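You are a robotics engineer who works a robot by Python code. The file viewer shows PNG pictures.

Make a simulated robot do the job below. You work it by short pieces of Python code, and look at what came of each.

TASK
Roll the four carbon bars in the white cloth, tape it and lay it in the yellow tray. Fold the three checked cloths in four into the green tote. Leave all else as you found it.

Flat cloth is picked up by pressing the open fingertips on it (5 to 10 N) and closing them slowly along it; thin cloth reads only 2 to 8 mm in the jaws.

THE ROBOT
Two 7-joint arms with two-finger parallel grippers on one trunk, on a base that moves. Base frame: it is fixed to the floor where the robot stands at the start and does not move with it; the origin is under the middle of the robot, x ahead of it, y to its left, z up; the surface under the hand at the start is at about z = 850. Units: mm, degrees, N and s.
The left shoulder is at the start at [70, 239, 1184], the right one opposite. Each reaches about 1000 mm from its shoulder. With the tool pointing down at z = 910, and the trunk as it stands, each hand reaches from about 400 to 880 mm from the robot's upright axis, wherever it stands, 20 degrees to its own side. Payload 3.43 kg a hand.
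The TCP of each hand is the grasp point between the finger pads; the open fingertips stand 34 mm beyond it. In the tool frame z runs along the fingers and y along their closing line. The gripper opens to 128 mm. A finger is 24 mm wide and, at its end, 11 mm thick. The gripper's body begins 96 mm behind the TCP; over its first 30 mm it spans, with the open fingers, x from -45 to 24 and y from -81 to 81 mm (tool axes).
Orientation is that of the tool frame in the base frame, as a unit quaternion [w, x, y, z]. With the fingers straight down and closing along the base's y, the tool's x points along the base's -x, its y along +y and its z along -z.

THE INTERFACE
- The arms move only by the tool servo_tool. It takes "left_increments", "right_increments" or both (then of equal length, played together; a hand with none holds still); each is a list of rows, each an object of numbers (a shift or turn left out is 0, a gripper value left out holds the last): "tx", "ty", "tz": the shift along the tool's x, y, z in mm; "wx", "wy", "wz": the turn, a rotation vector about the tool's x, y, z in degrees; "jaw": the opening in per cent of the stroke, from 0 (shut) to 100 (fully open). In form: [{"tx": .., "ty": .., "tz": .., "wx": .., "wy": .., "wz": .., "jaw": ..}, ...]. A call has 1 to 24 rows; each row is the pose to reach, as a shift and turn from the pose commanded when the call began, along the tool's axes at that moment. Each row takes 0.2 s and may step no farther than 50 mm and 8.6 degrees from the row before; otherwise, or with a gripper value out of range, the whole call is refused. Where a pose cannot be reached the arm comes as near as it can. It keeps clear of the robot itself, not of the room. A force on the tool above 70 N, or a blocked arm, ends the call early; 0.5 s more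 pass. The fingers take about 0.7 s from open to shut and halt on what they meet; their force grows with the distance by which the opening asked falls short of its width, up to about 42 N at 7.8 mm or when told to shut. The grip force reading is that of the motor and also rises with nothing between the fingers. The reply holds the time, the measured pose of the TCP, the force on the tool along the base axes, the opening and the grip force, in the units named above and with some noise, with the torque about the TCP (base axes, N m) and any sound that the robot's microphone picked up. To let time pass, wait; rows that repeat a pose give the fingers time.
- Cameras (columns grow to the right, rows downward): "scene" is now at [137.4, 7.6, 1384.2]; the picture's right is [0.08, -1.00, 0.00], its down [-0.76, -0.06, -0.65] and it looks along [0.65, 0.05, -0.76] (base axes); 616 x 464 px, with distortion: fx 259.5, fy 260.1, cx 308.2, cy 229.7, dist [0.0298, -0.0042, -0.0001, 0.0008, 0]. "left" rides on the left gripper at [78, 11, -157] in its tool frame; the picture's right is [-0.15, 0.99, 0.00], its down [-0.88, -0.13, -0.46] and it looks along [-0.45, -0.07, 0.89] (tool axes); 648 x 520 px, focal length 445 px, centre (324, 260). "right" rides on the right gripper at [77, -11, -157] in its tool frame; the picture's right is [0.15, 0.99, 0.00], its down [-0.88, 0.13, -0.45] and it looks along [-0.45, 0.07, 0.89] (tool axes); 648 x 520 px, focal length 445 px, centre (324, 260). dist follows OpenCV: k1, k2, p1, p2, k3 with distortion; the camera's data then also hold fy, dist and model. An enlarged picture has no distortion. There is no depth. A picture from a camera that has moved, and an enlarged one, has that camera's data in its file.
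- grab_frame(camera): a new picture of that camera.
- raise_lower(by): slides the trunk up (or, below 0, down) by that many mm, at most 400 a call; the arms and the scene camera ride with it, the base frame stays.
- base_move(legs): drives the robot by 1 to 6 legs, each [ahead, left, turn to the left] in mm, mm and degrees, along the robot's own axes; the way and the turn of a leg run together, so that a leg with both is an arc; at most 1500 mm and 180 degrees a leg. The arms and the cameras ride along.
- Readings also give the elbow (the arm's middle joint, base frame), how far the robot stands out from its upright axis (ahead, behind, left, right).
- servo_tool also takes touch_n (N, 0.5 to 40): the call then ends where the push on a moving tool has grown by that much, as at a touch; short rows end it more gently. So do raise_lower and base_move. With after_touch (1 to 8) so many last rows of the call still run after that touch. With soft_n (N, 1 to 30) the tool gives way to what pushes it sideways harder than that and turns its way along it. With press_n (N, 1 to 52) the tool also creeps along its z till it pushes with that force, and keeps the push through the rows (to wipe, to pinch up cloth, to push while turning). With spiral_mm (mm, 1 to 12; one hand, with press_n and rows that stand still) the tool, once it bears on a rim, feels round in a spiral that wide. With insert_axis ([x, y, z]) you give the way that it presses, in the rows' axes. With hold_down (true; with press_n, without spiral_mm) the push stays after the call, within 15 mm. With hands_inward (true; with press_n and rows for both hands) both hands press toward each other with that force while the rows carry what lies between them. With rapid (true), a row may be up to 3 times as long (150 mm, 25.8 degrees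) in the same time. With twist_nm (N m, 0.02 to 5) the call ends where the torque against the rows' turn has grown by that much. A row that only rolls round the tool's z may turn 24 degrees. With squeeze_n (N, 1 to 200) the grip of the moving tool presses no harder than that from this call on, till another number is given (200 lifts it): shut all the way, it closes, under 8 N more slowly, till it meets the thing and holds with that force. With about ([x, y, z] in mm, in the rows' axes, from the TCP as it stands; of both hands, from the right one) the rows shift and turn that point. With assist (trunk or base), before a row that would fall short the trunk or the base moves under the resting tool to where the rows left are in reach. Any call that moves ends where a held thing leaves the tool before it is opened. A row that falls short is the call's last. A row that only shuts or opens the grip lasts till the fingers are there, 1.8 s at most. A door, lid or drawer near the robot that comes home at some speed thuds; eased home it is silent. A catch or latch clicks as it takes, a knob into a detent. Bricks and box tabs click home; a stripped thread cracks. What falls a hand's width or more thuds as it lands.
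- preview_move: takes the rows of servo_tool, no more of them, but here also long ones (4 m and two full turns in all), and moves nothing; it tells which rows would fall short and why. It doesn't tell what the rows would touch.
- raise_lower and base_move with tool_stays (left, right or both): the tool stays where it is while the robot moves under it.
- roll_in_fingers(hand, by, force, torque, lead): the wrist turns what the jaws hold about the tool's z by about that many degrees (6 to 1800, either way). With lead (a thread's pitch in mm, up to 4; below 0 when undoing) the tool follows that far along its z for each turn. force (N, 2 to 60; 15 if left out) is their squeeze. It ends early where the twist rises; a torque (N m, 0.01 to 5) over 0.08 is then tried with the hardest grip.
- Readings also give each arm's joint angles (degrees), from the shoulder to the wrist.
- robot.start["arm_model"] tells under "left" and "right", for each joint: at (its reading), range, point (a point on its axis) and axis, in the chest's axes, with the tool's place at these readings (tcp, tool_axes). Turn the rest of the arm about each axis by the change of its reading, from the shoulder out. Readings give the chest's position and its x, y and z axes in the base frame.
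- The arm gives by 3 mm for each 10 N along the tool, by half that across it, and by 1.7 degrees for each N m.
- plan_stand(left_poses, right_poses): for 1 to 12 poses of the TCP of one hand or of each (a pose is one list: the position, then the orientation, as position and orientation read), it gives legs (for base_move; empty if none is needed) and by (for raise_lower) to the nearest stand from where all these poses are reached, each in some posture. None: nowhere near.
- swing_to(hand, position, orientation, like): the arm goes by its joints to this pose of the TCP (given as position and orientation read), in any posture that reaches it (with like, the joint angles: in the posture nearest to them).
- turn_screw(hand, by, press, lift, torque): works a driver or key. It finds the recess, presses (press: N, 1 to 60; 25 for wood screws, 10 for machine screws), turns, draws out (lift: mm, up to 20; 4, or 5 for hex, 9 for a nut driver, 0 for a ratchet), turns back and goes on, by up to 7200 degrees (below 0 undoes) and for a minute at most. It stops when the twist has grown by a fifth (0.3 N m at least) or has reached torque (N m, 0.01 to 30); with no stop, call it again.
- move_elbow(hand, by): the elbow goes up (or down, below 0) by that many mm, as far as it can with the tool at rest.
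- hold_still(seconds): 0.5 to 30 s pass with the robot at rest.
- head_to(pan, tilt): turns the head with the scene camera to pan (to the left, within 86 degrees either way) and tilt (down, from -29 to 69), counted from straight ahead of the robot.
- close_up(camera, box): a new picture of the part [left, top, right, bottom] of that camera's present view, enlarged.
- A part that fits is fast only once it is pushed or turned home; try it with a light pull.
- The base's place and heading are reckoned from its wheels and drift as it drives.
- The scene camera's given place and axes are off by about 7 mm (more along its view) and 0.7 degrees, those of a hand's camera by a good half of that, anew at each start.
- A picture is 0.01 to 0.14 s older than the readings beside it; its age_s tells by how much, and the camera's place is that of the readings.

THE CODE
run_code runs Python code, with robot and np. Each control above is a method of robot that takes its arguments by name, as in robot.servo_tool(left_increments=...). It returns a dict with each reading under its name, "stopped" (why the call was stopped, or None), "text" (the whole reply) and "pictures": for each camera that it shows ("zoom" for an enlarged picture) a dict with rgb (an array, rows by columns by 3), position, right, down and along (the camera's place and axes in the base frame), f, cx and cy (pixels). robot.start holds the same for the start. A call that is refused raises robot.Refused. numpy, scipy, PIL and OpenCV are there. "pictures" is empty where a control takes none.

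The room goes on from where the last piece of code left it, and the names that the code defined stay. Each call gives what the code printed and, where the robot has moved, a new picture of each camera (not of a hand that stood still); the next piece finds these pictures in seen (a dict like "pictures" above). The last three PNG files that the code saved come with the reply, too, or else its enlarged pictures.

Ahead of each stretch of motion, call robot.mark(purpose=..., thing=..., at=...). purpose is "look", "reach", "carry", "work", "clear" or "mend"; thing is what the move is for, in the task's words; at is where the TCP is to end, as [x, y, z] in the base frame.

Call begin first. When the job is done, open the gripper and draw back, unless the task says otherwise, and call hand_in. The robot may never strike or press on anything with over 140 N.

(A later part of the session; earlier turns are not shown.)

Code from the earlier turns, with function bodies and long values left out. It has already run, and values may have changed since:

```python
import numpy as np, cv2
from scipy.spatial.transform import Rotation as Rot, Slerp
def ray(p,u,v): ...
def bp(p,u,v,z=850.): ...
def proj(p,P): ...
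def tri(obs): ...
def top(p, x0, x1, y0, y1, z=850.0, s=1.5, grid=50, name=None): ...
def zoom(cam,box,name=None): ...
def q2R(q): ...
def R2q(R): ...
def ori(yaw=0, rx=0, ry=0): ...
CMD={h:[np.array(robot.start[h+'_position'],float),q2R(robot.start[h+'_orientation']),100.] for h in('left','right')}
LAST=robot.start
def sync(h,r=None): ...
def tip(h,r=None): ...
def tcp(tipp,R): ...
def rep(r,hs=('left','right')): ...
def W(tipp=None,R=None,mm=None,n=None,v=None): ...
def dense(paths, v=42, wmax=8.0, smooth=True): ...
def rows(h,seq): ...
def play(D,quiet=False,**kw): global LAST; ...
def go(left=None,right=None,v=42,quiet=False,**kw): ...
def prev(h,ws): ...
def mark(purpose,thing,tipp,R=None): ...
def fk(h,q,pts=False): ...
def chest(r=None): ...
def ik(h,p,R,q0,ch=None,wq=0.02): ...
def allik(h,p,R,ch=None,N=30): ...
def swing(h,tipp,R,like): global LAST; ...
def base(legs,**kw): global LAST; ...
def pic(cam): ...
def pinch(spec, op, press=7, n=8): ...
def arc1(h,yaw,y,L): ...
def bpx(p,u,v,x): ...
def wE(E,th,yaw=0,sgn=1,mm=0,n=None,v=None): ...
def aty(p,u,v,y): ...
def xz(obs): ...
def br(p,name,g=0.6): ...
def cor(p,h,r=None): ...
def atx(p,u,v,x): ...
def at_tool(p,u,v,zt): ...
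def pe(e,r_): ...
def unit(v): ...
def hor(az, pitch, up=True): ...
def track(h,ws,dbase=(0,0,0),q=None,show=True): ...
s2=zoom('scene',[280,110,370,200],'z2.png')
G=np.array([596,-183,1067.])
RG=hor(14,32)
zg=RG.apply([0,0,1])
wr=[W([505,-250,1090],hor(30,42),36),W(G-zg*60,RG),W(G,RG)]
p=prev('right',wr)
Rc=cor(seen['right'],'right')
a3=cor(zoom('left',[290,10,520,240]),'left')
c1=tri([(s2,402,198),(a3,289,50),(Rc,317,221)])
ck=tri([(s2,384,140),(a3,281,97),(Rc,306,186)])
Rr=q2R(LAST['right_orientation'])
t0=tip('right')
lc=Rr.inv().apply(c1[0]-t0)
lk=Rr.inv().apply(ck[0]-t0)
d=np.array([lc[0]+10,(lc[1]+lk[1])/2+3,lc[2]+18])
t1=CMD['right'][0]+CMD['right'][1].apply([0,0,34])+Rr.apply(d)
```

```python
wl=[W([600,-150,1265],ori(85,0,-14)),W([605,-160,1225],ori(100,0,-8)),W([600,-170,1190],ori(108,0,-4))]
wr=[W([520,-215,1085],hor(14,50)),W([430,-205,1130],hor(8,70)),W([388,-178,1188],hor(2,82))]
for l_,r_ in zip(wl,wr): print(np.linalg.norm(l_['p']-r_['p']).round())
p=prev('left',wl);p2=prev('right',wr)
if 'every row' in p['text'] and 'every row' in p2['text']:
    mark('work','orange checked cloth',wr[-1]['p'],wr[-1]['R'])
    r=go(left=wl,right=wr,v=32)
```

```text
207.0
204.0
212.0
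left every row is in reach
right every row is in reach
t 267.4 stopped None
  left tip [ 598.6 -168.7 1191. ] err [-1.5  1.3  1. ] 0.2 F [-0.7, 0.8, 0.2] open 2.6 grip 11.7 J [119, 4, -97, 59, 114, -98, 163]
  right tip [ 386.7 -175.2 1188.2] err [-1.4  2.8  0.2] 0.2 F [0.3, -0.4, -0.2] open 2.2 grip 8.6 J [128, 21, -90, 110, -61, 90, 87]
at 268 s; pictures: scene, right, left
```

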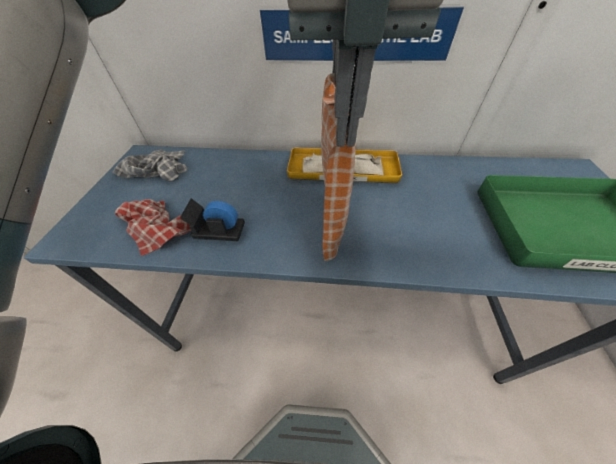

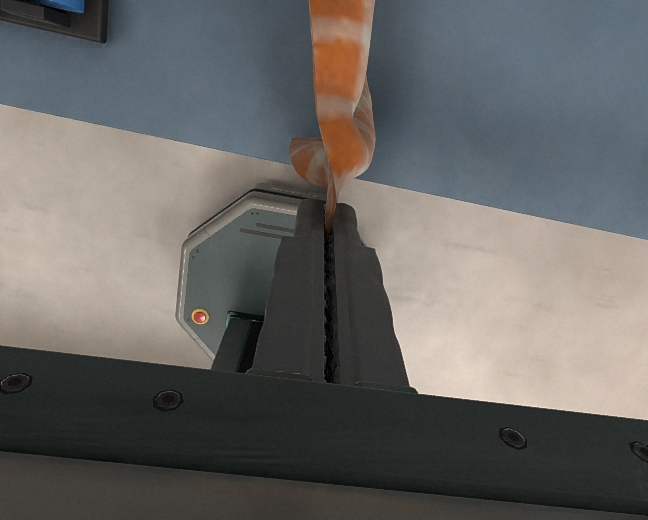

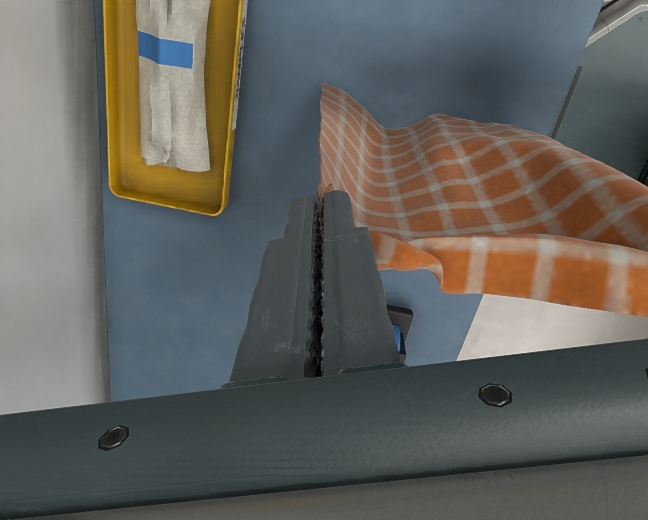

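```python
a=cor(zoom('left',[290,60,648,340],'z1.png'),'left');s_=zoom('scene',[230,60,440,270],'z2.png')
print(bp(cor(seen['left'],'left'),323,83,z=900).round(), 'far low corner rays');
Lc=cor(seen['left'],'left')
print(aty(Lc,[323],[83],-180).round(),aty(Lc,[323],[83],-200).round(),aty(Lc,[323],[83],-220).round())
print('near low corner',tri([(seen['scene'],326,261),(cor(seen['right'],'right'),293,138)]))
```

```text
[ 624. -198.  900.] far low corner rays
[[ 636. -180.  704.]] [[ 623. -200.  916.]] [[ 610. -220. 1129.]]
near low corner (array([ 401.3, -151.4,  863.2]), [7.1, 7.1])
at 270 s; pictures: z1.png, z2.png
```

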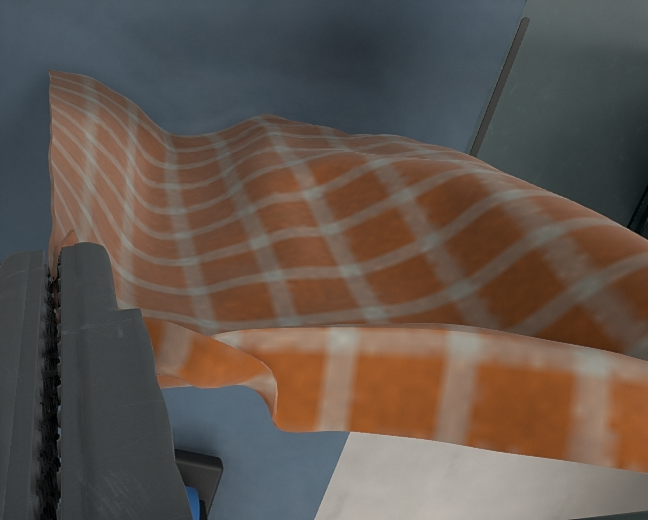

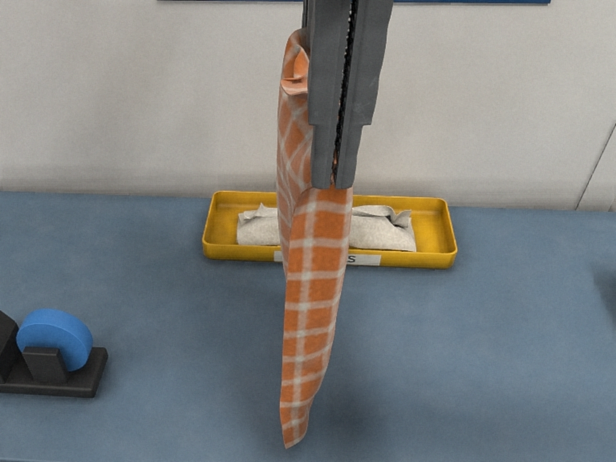

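```python
r=go(left=[W([606,-170,1195],ori(110,0,-4),n=4)],right=[W([377,-178,1193],hor(2,86),n=4)],touch_n=3)
a=cor(zoom('left',[290,60,648,340],'z1.png'),'left');zoom('right',[200,0,460,260],'z2.png');
```

```text
t 271.3 stopped None
  left tip [ 604.5 -168.2 1195.8] err [-1.5  1.7  0.8] 0.2 F [-0.4, 0.4, 0.2] open 2.6 grip 11.9 J [119, 3, -98, 56, 114, -99, 163]
  right tip [ 376.8 -175.7 1192.8] err [-0.1  2.3 -0.2] 0.1 F [0.3, -0.2, 0.3] open 2.2 grip 8.7 J [127, 21, -90, 108, -57, 92, 86]
at 272 s; pictures: scene, right, left, z1.png, z2.png
```

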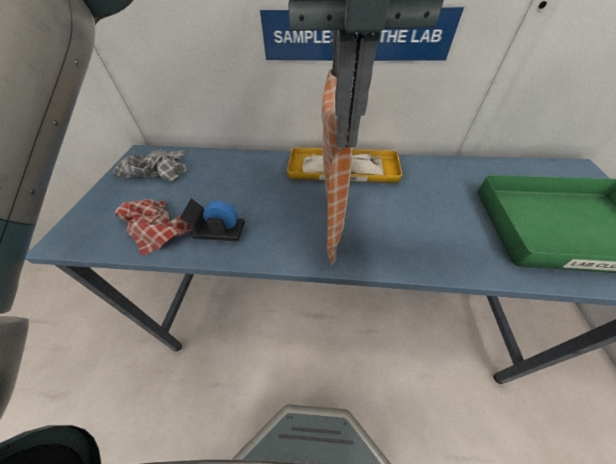

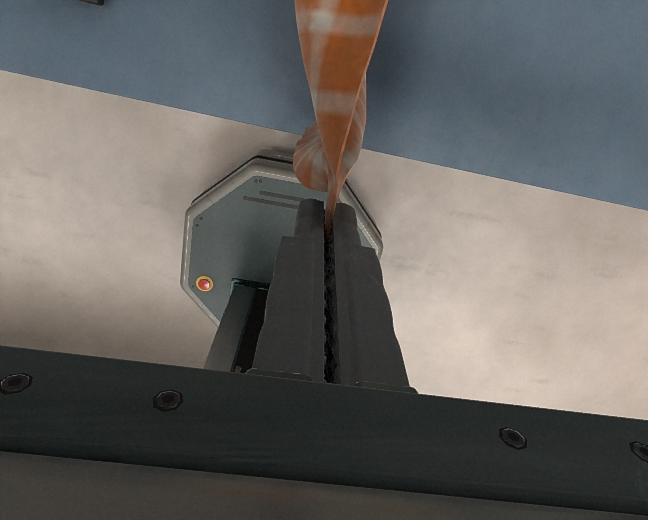

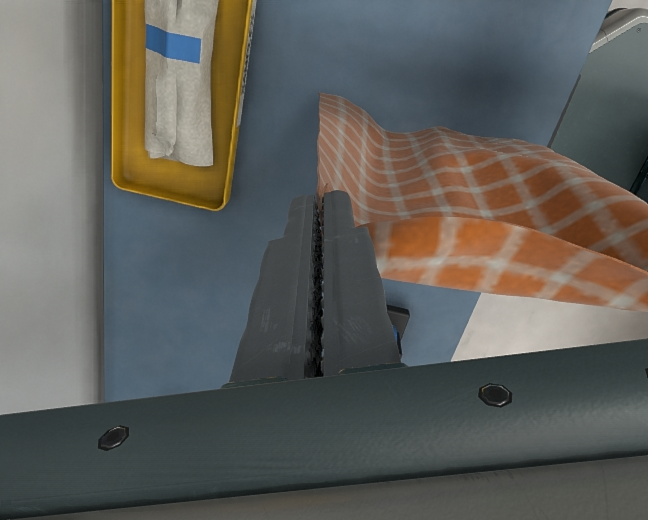

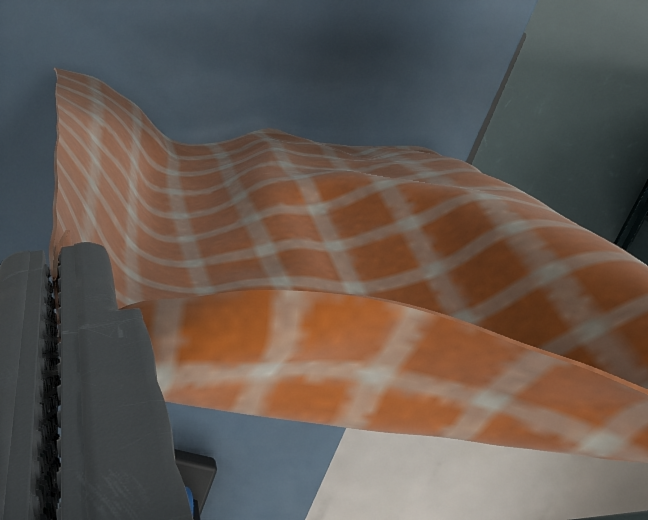

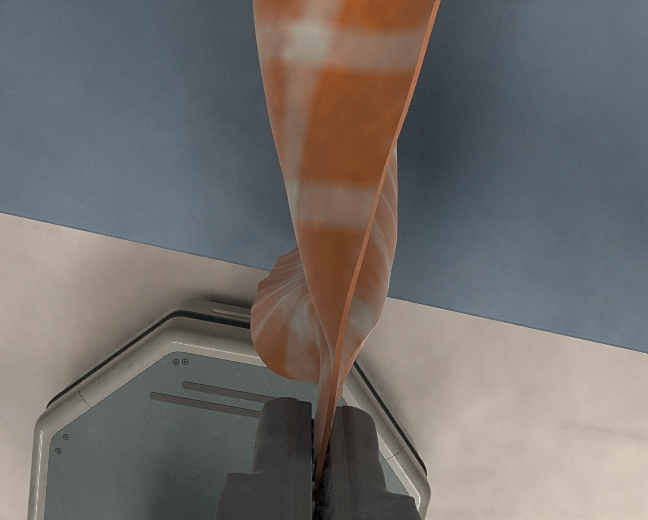

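```python
mark('work','orange checked cloth',[415,-150,960],hor(2,90))
base([[40,-200,0]])
print(tip('left'),tip('right'))
RLf=ori(104,0,-5);RRf=hor(0,90)
yz=[(-470,1185),(-465,1150),(-400,1085),(-300,1015),(-150,960)]
wl=[W([644,y,z],RLf) for y,z in yz];wr=[W([416,y,z],RRf) for y,z in yz]
p=prev('left',wl);p2=prev('right',wr)
```

```text
[-48.5, -348.1, -0.5] None
[ 643.05011577 -370.16191628 1196.08845183] [ 415.31111627 -376.36529855 1192.77865661]
left left hand would fall short: row 1 (row 1: the arm would meet the other arm; short by 21.0 mm and 1.0 degrees; another posture of the arm reaches the last pose; with assist the robot looks for a place from which the rows are in reach)
right every row is in reach
at 275 s; pictures: scene, right, left
```

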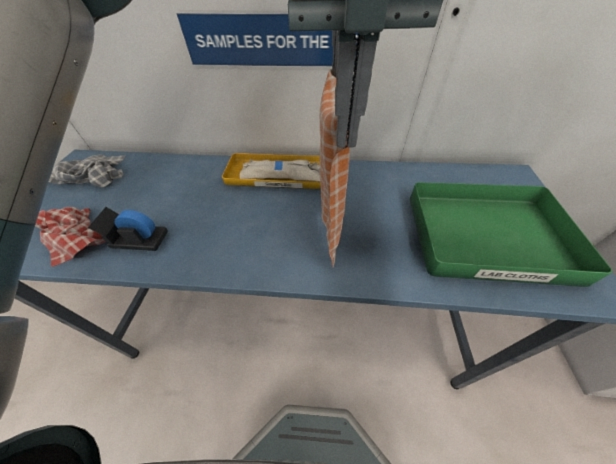

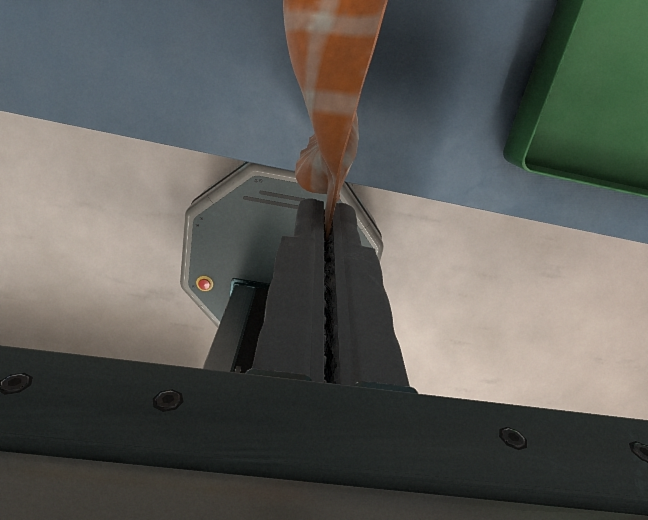

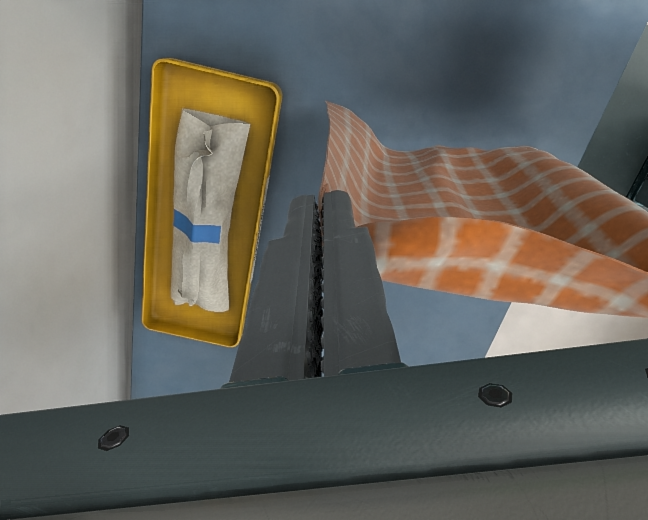

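```python
def prev2(wl,wr):
    kw={}
    for h,ws in(('left',wl),('right',wr)):
        p,R=CMD[h][0]+CMD[h][1].apply([0,0,34]),CMD[h][1];seq=[]
        for w in ws:
            if w is not None:
                p=p if w['p'] is None else w['p'];R=R if w['R'] is None else w['R']
            seq.append((tcp(p,R),R,50))
        kw[h+'_increments']=rows(h,seq)
    t=robot.preview_move(**kw)['text'];print(t);return 'short' not in t
if prev2(wl,wr):
    r=go(left=wl,right=wr,v=32)
    top(pic('scene'),340,760,-650,-50,s=1.5,name='t1.png');
```

```text
every row is in reach
t 282.5 stopped None
  left tip [ 644.5 -150.   960.4] err [ 0.6 -0.1  0.4] 0.2 F [-0.3, 0.2, -0.1] open 2.6 grip 11.6 J [105, 33, -107, 89, 98, -79, 158]
  right tip [ 415.5 -149.9  959.7] err [-0.4  0.2 -0.3] 0.2 F [0.1, -0.4, 0.5] open 2.2 grip 8.9 J [106, -10, -100, 91, -74, 77, 98]
at 283 s; pictures: scene, right, left, t1.png
```

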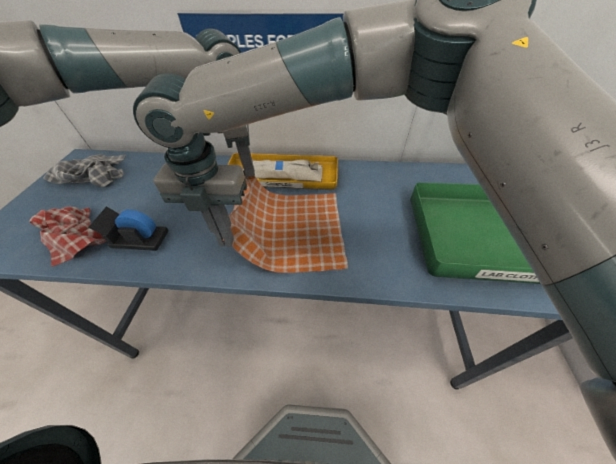

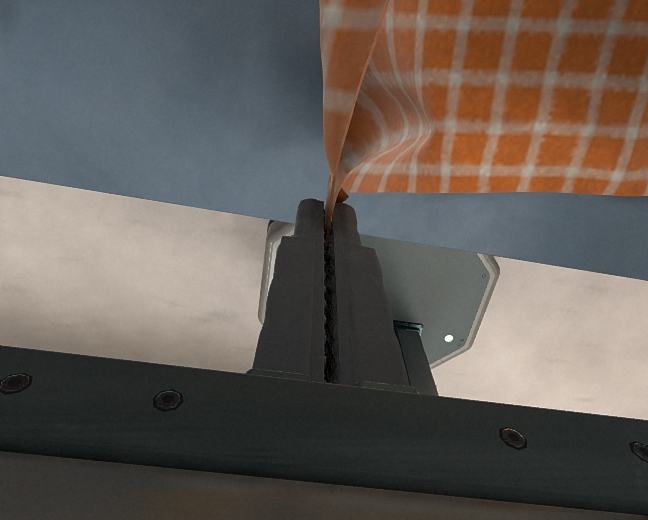

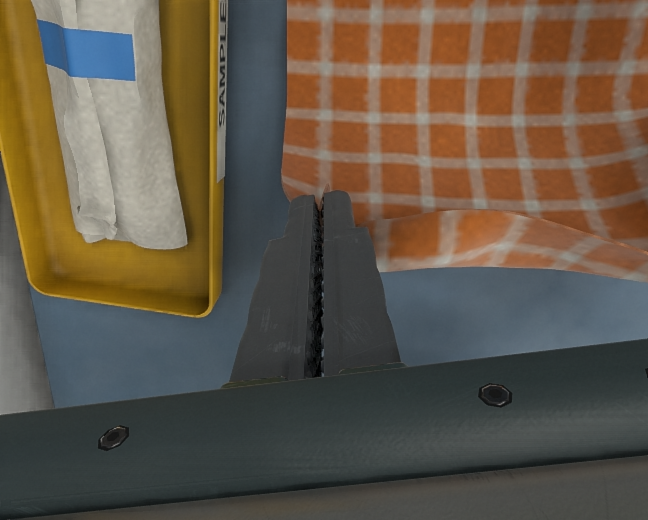

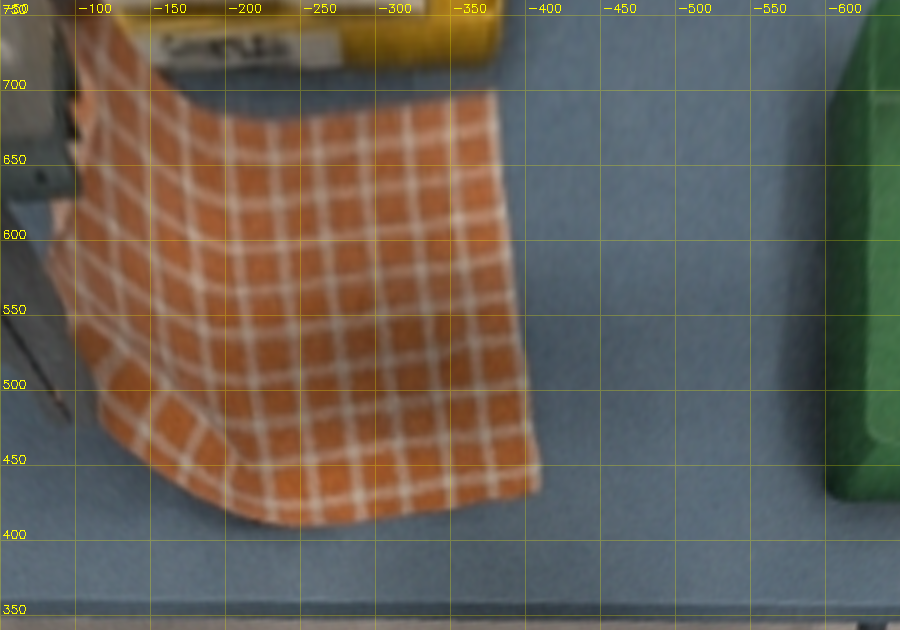

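```python
top(cor(seen['right'],'right'),380,560,-440,-140,z=851,s=2.5,grid=20,name='t1.png');top(cor(seen['left'],'left'),560,740,-440,-140,z=851,s=2.5,grid=20,name='t2.png')
s_=zoom('scene',[220,170,370,285]);top(s_,380,740,-440,-140,z=851,s=2.5,grid=20,name='t3.png');
```

```text
at 283 s; pictures: t1.png, t2.png, t3.png
```

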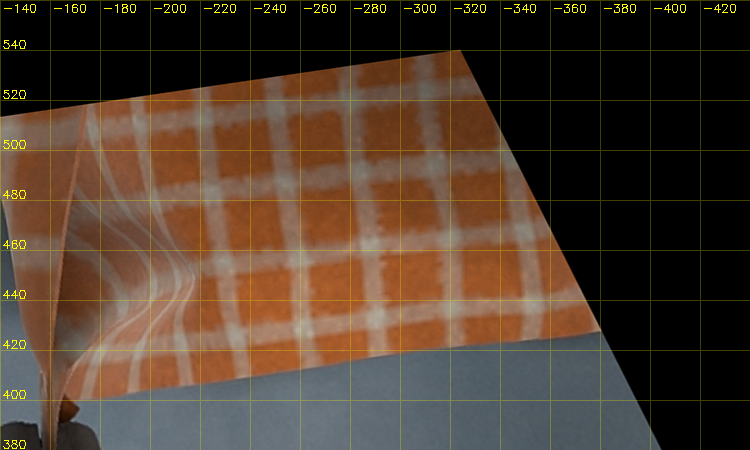

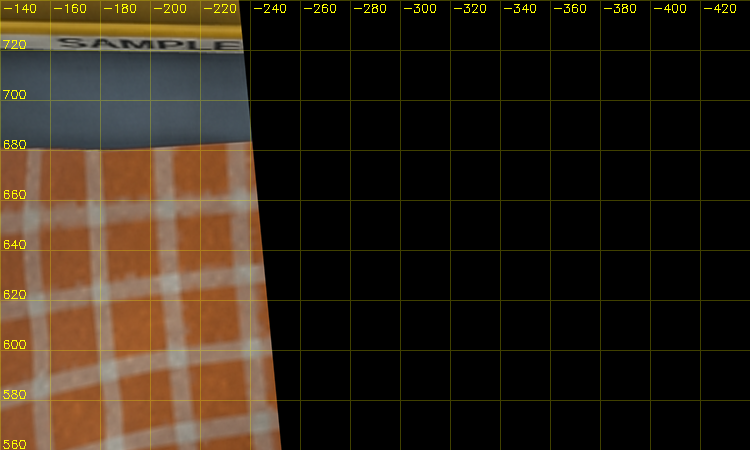

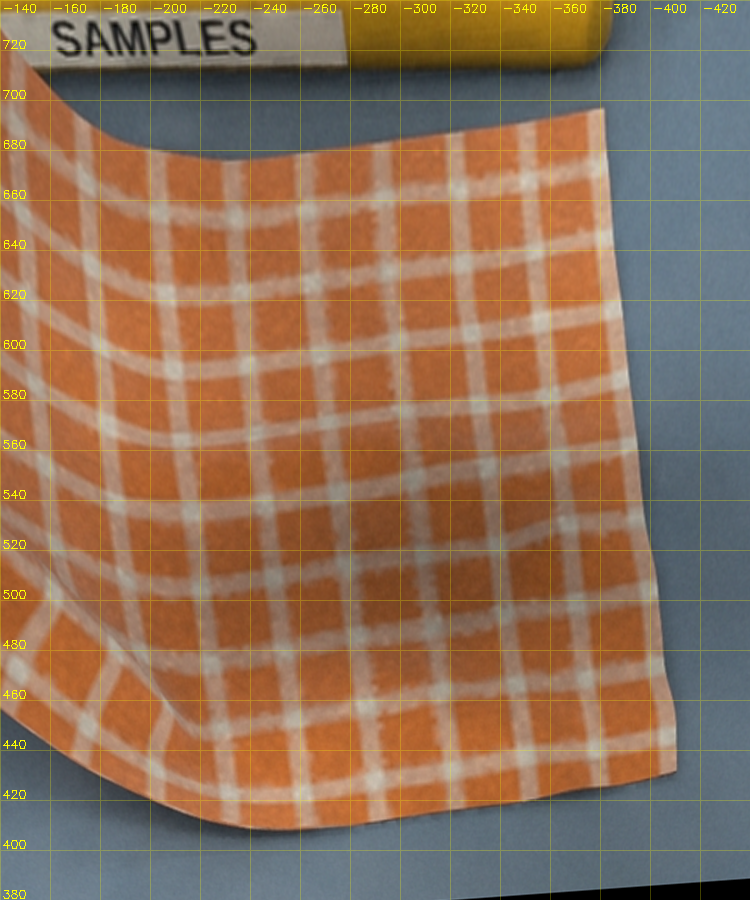

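```python
def tiltto(yaw,az,ang):
    # fingers down with this yaw, then leaned so that they point toward azimuth az
    a=np.radians(az);ax=np.array([np.sin(a),-np.cos(a),0])
    return Rot.from_rotvec(ax*np.radians(ang))*ori(yaw)
print(tiltto(0,90,45).apply([0,0,1]).round(2))
RLf=ori(110,0,0)
wl=[W([655,-205,972],ori(106,0,-3)),W([668,-290,928],RLf),W([676,-335,884],RLf,v=25),W([677,-346,861],RLf,v=12)]
wr=[W([425,-228,988],tiltto(-175,95,10)),W([434,-325,945],tiltto(-166,104,30)),W([440,-378,893],tiltto(-160,110,42)),W([441,-390,868],tiltto(-160,110,45))]
if prev2(wl,wr):
    mark('work','orange checked cloth',wr[-1]['p'],wr[-1]['R'])
    r=go(left=wl,right=wr,v=32)
    zoom('scene',[240,170,390,285],'z1.png')
```

```text
[ 0.    0.71 -0.71]
every row is in reach
t 286.4 stopped None
  left tip [ 677.2 -348.   861.5] err [ 0.3 -2.   0.5] 0.1 F [-0.8, 0.5, 0.3] open 2.6 grip 11.7 J [94, 6, -107, 62, 101, -77, 165]
  right tip [ 441.8 -390.7  867.9] err [ 0.7 -0.7 -0. ] 0.2 F [0.1, -0.8, -0.2] open 2.2 grip 8.5 J [75, 44, -90, 111, -67, 54, 33]
at 287 s; pictures: scene, right, left, z1.png
```

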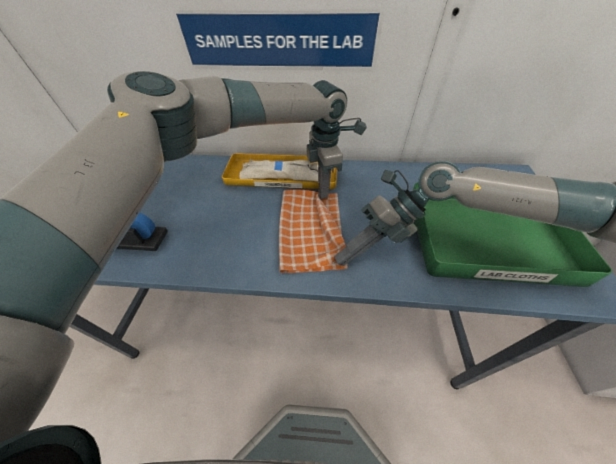

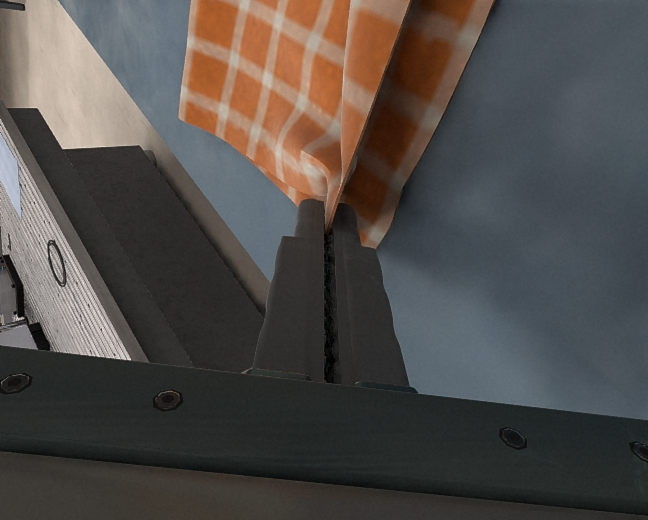

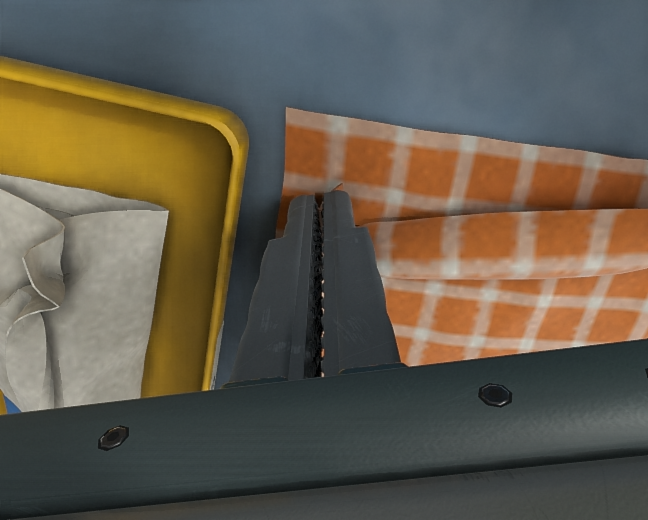

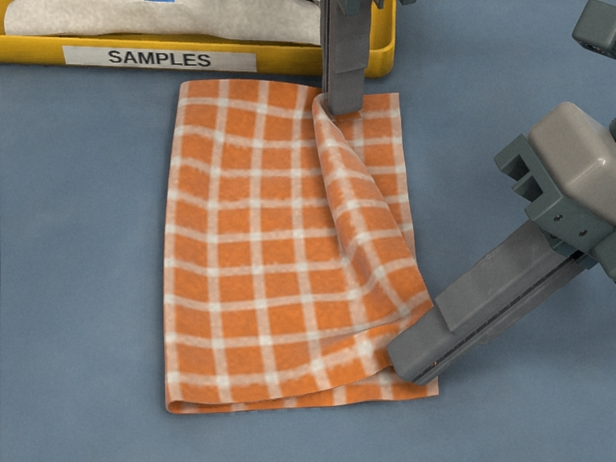

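```python
mark('clear','orange checked cloth',[677,-352,905],RLf)
r=go(left=[W([678,-352,861],RLf,22,n=3),W([678,-356,905],RLf,30,v=25)])
zoom('scene',[270,175,365,250],'z1.png');zoom('left',[230,60,648,400],'z2.png');
```

```text
t 288.5 stopped None
  left tip [ 677.6 -357.8  905.3] err [-0.3 -1.8  0.3] 0.2 F [-0.8, 1.0, 0.1] open 29.6 grip 0.1 J [97, 5, -106, 61, 104, -80, 164]
at 289 s; pictures: scene, left, z1.png, z2.png
```

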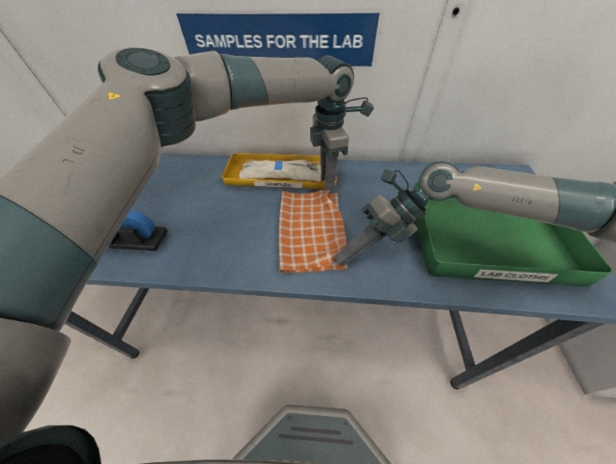

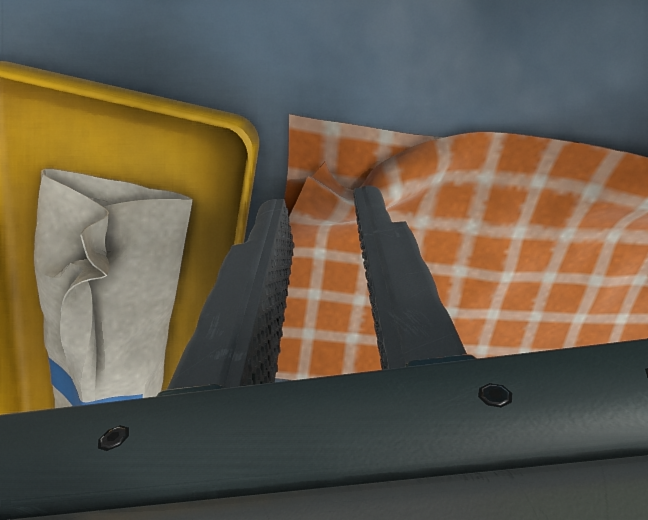

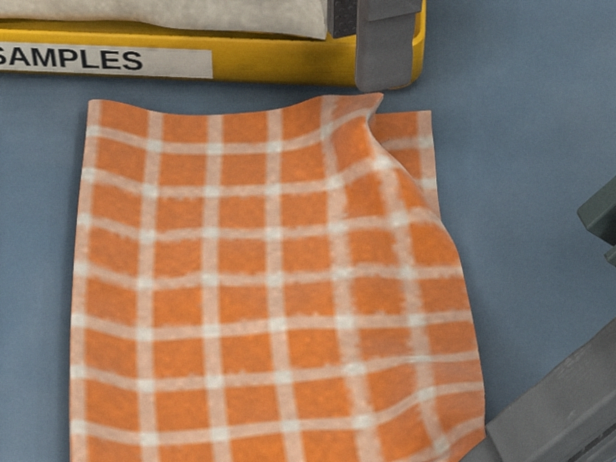

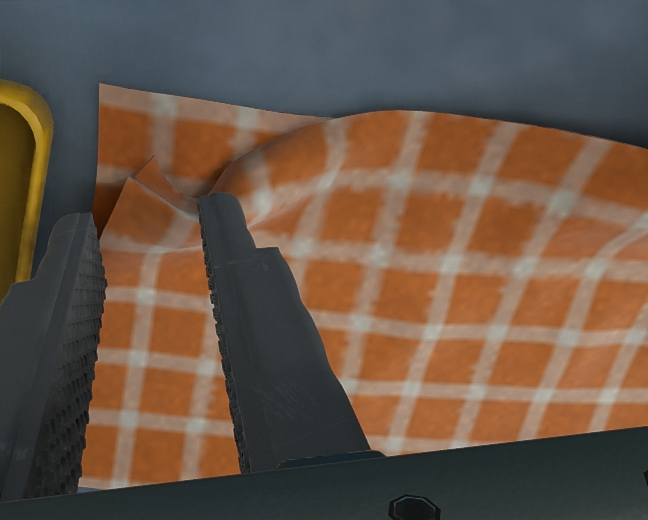

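```python
Rr=CMD['right'][1];zr=Rr.apply([0,0,1])
RL2=ori(-84,-8,0);RR2=ori(-84,8,0)
wr=[W([437,-392,868],Rr,0,n=1),W([437,-392,868],Rr,10,n=2),W(np.array([437,-392,868])-zr*40,Rr,12,v=20),W([545,-420,950],RR2,50)]
wl=[W([660,-330,925],ori(100)),W([640,-295,940],ori(86)),W([620,-255,950],ori(70)),W([555,-215,950],RL2,50)]
if prev2(wl,wr):
    mark('reach','orange checked cloth',[568,-385,851],RR2)
    r=go(left=wl,right=wr)
    s_=zoom('scene',[400,165,616,300],'z1.png')
    top(cor(pic('left'),'left'),380,740,-440,-140,z=853,s=2.2,grid=20,name='t1.png');top(cor(pic('right'),'right'),380,740,-500,-200,z=853,s=2.2,grid=20,name='t2.png');
```

```text
left hand would fall short: row 4 (row 4: joint 3, 7 at its end (1 is at the shoulder); short by 56.0 mm and 143.0 degrees; another posture of the arm reaches the last pose; with assist the robot looks for a place from which the rows are in reach)
at 289 s; pictures: scene
```

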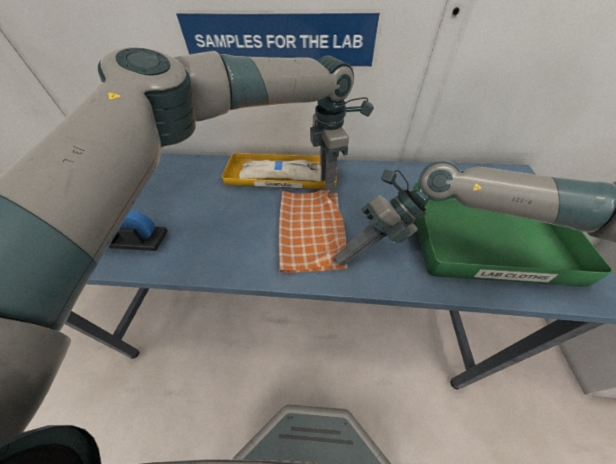

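```python
wl=[W([672,-345,915],ori(102)),W([660,-325,930],ori(86)),W([640,-285,945],ori(62)),W([555,-215,950],RL2,50)]
mark('reach','orange checked cloth',[568,-385,851],RR2)
r=go(left=wl,right=wr)
s_=zoom('scene',[400,165,616,300],'z1.png')
top(cor(pic('left'),'left'),380,740,-440,-140,z=853,s=2.2,grid=20,name='t1.png');top(cor(pic('right'),'right'),380,740,-500,-200,z=853,s=2.2,grid=20,name='t2.png');
```

```text
t 295.8 stopped None
  left tip [ 555.3 -216.2  949.9] err [ 0.4 -1.1 -0.1] 0.2 F [-0.3, 0.6, 0.8] open 48.8 grip 0.1 J [96, 36, -94, 103, 98, -82, -17]
  right tip [ 545.5 -420.8  949.5] err [ 0.5 -0.9 -0.5] 0.3 F [0.1, -0.5, 0.7] open 50.0 grip 0.0 J [94, 29, -90, 103, -84, 84, -23]
at 296 s; pictures: scene, right, left, z1.png, t1.png, t2.png
```

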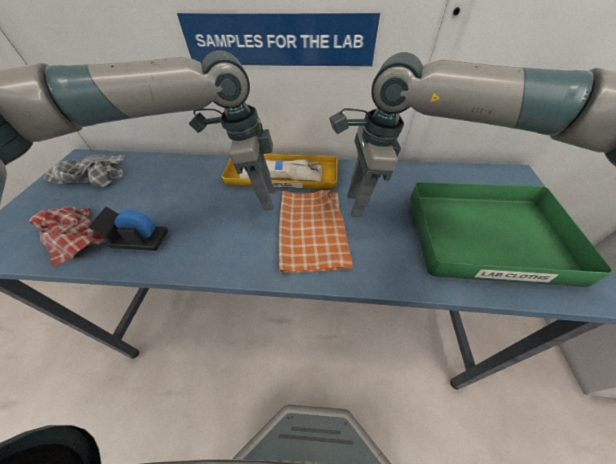

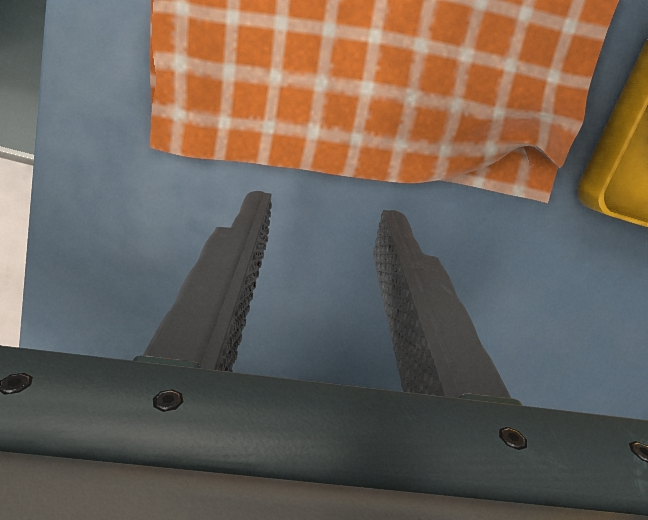

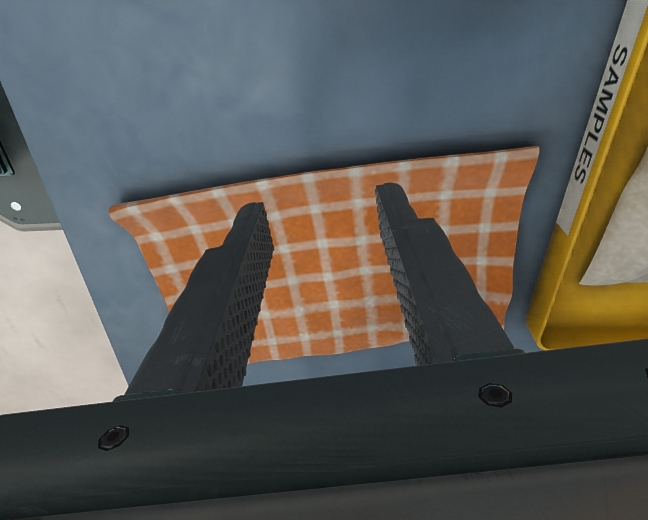

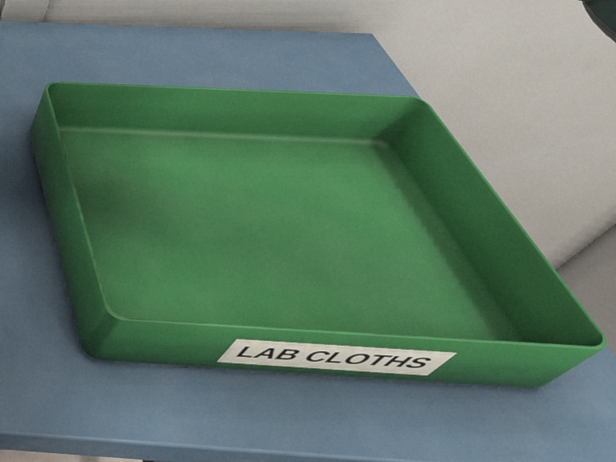

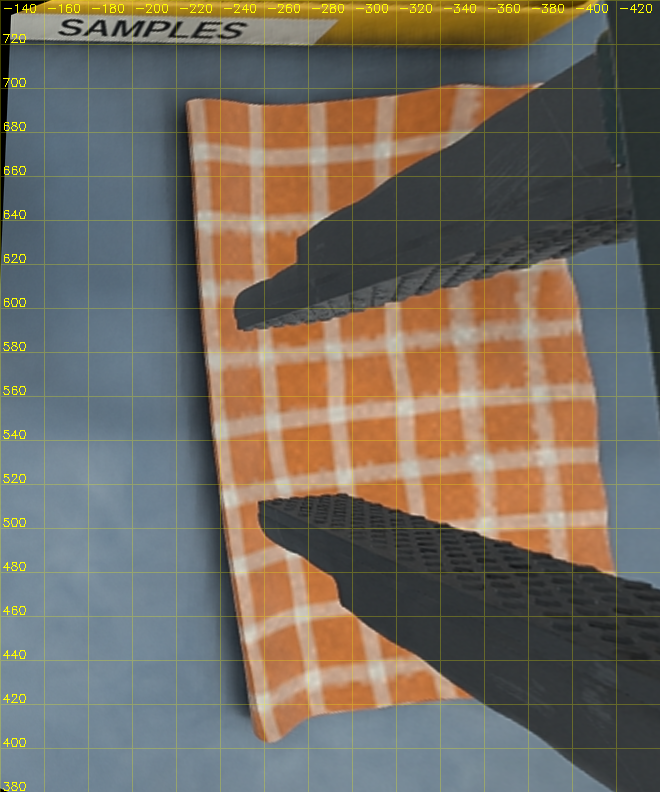

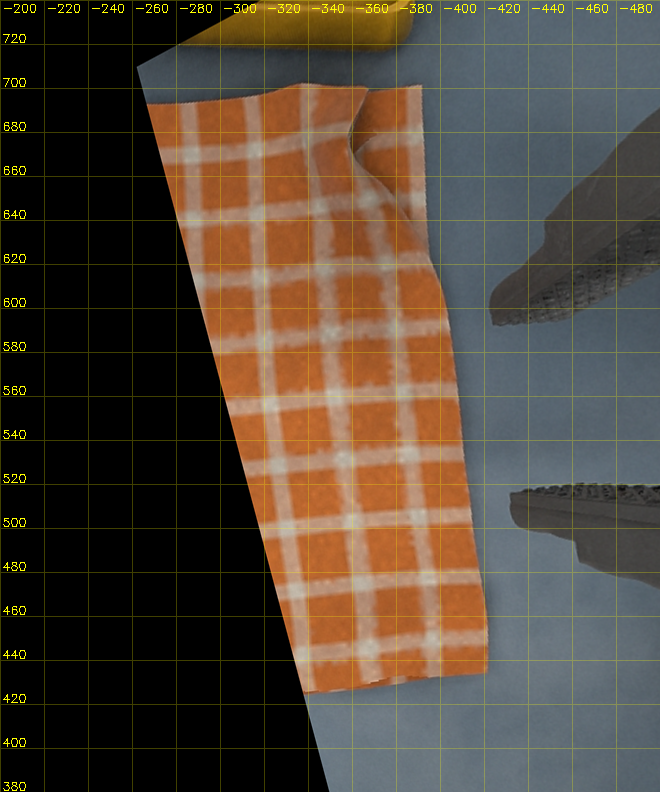

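```python
print('base',bp(s_,[90,541,30],[357,388,132],z=850).round().tolist())
for zz in(900,910): print(zz,bp(s_,[107,607,50,421],[315,348,83,98],z=zz).round().tolist())
RL2=ori(-84,-6,0);RR2=ori(-84,6,0)
wl=[W([552.5,-251,880],RL2,50),W([552.5,-251,856],RL2,n=4)];wr=[W([566,-385,880],RR2,50),W([566,-385,856],RR2,n=4)]
if prev2(wl,wr):
    go(left=wl,right=wr)
    r=pinch({'left':[0,0,0],'right':[0,0,0]},50,press=8,n=11)
    zoom('scene',[250,170,380,285],'z1.png')
```

```text
base [[427.0, -604.0, 850.0], [424.0, -942.0, 850.0], [686.0, -603.0, 850.0]]
900 [[433.0, -600.0, 900.0], [430.0, -953.0, 900.0], [702.0, -611.0, 900.0], [704.0, -957.0, 900.0]]
910 [[426.0, -595.0, 910.0], [423.0, -940.0, 910.0], [689.0, -605.0, 910.0], [692.0, -945.0, 910.0]]
every row is in reach
t 297.5 stopped None
  left tip [ 551.8 -251.5  855.9] err [-0.6 -0.5 -0.1] 0.1 F [-0.9, 1.0, 0.8] open 48.8 grip 0.1 J [90, 31, -99, 102, 90, -76, -13]
  right tip [ 565.8 -385.7  855.3] err [-0.2 -0.6 -0.7] 0.3 F [0.1, -0.3, 1.0] open 50.0 grip 0.1 J [88, 22, -95, 95, -91, 78, -24]
STOP: stopped in row 13 (left hand): the held thing left the tool; the commanded pose is now the measured one
t 302.6 stopped stopped in row 13 (left hand): the held thing left the tool; the commanded pose is now the measured one
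  left tip [ 552.2 -253.2  853.4] err [0. 0. 0.] 0.0 F [-0.9, 0.4, 1.4] open 5.2 grip 2.4 J [90, 31, -99, 102, 89, -76, -13]
  right tip [ 566.1 -384.   854.9] err [0. 0. 0.] 0.0 F [0.0, -0.4, 2.1] open 4.8 grip 10.4 J [87, 22, -95, 95, -91, 78, -24]
at 303 s; pictures: scene, right, left, z1.png
```

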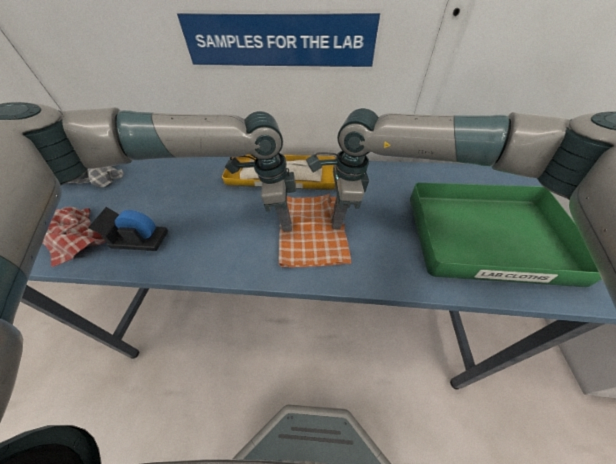

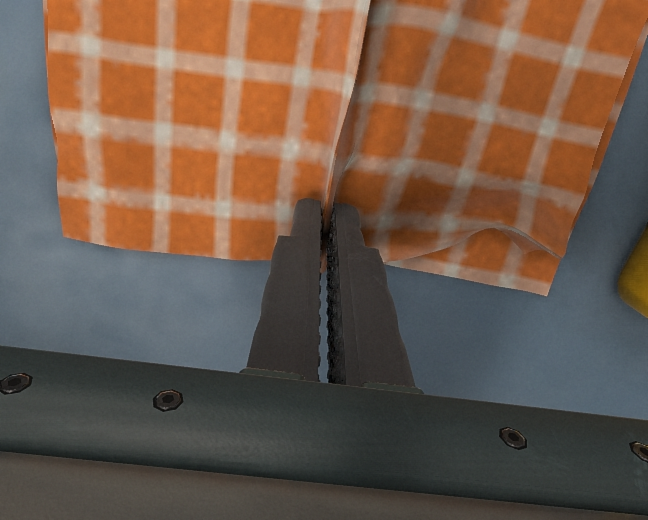

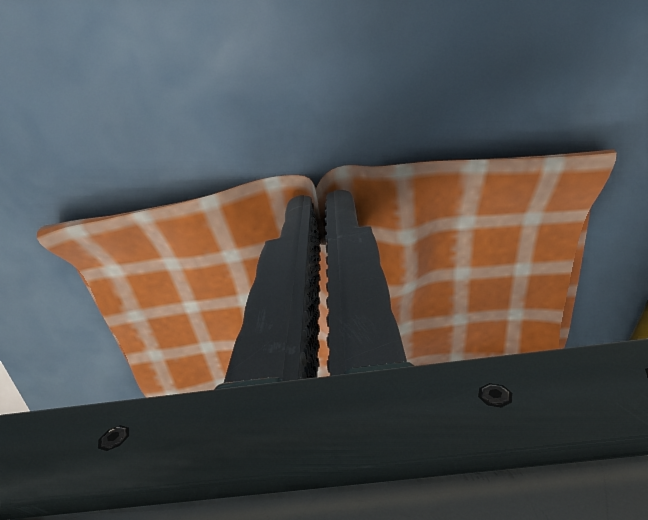

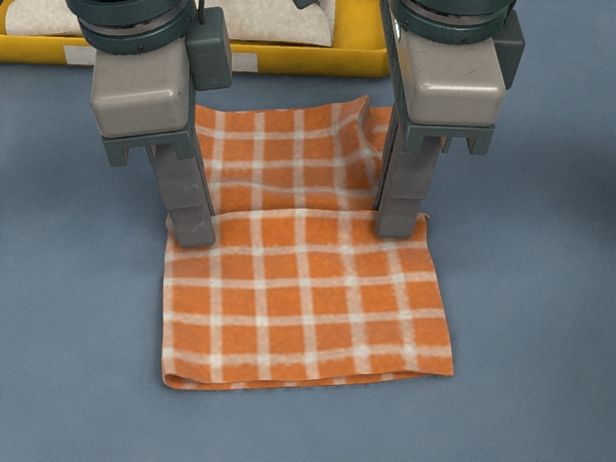

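```python
CMD['left'][2]=CMD['right'][2]=0
r=go(left=[W(mm=0,n=3)],right=[W(mm=0,n=3)])
mark('work','orange checked cloth',[562,-388,1030],RR2)
r=go(left=[W([553,-252,885],RL2,v=15),W([556,-251,950],ori(-87,-6,0),v=25),W([559,-251,1035],ori(-90,-6,0),v=35)],right=[W([566,-385,886],RR2,v=15),W([562,-386,950],ori(-87,6,0),v=25),W([559,-386,1035],ori(-90,6,0),v=35)])
zoom('scene',[230,100,400,260],'z1.png');
```

```text
t 308.1 stopped None
  left tip [ 552.2 -253.2  853.3] err [ 0.   0.  -0.1] 0.1 F [-0.6, 0.6, 2.9] open 3.3 grip 42.4 J [89, 31, -99, 102, 89, -76, -13]
  right tip [ 566.  -384.1  854.9] err [-0.1 -0.1  0. ] 0.0 F [-0.2, 0.2, 1.7] open 4.8 grip 10.9 J [87, 22, -95, 95, -91, 78, -24]
t 310.5 stopped None
  left tip [ 559.  -251.7 1035.4] err [ 0.  -0.7  0.4] 0.1 F [-0.3, -1.8, -0.1] open 3.3 grip 41.8 J [103, 30, -90, 99, 104, -89, -21]
  right tip [ 558.4 -385.9 1035.2] err [-0.8 -0.   0.2] 0.5 F [0.3, 2.6, -0.1] open 4.8 grip 10.3 J [101, 23, -87, 95, -78, 90, -17]
at 311 s; pictures: scene, right, left, z1.png
```

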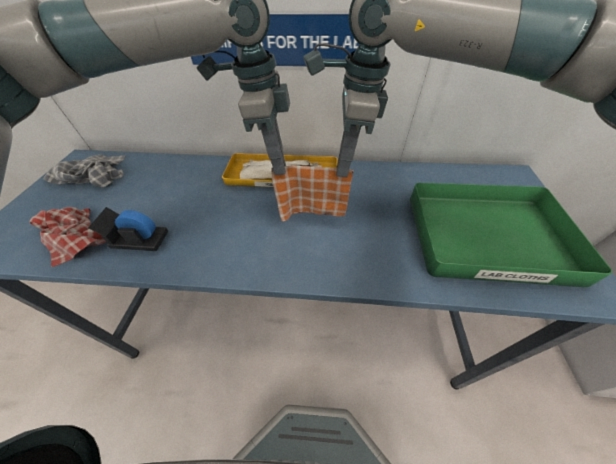

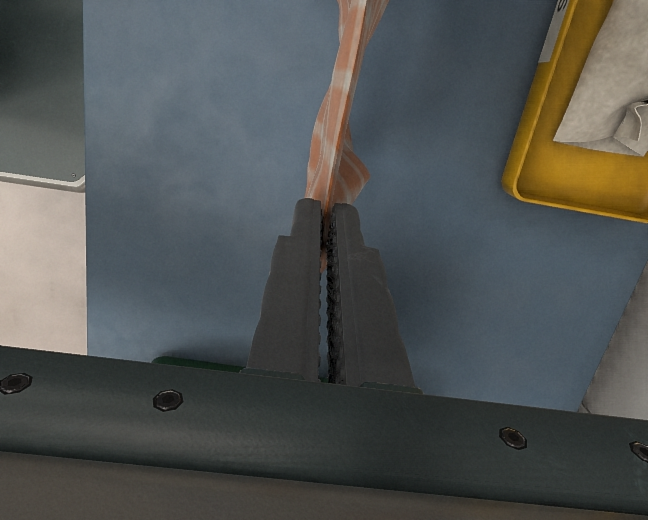

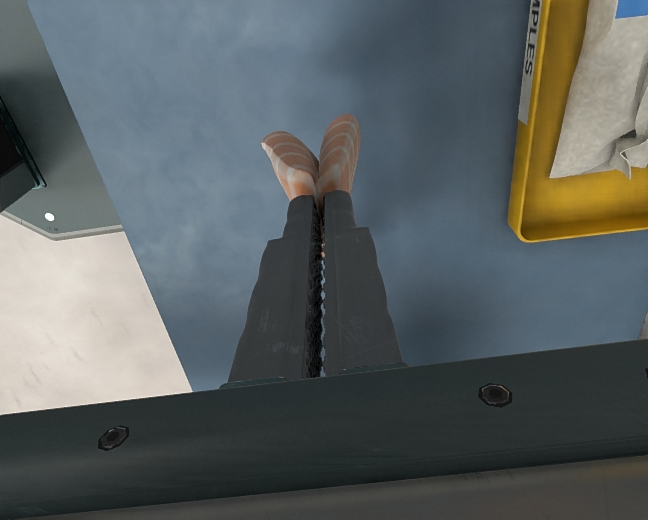

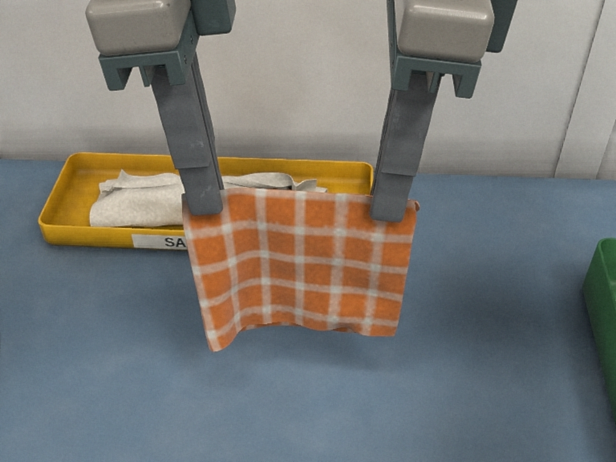

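```python
mark('carry','orange checked cloth',[490,-778,870],RR2)
base([[0,-215,0]])
tl,tr=tip('left'),tip('right');print(tl,tr)
RL3=ori(-90,-6,0);RR3=ori(-90,6,0)
wl=[W([630,-648,1035],RL3)];wr=[W([630,-780,1035],RR3)]
if prev2(wl,wr):
    r=go(left=wl,right=wr,v=30)
    top(cor(pic('left'),'left'),380,760,-900,-520,z=907,s=2,grid=20,name='t1.png');top(pic('scene'),380,760,-1000,-520,z=907,s=2,grid=20,name='t2.png');
```

```text
[-48.5, -562.0, -0.3] None
[ 557.99605327 -468.55397094 1034.48639232] [ 558.19339027 -602.5530252  1034.19628936]
every row is in reach
t 315.2 stopped None
  left tip [ 629.7 -648.  1034.9] err [-0.4 -0.1 -0.1] 0.2 F [-0.4, 0.3, 0.5] open 3.3 grip 42.1 J [102, 4, -91, 66, 103, -89, -26]
  right tip [ 629.8 -780.  1034.5] err [-0.3 -0.1 -0.5] 0.4 F [0.0, 0.2, 0.1] open 4.8 grip 10.3 J [99, 37, -86, 85, -80, 95, -41]
at 316 s; pictures: scene, right, left, t1.png, t2.png
```

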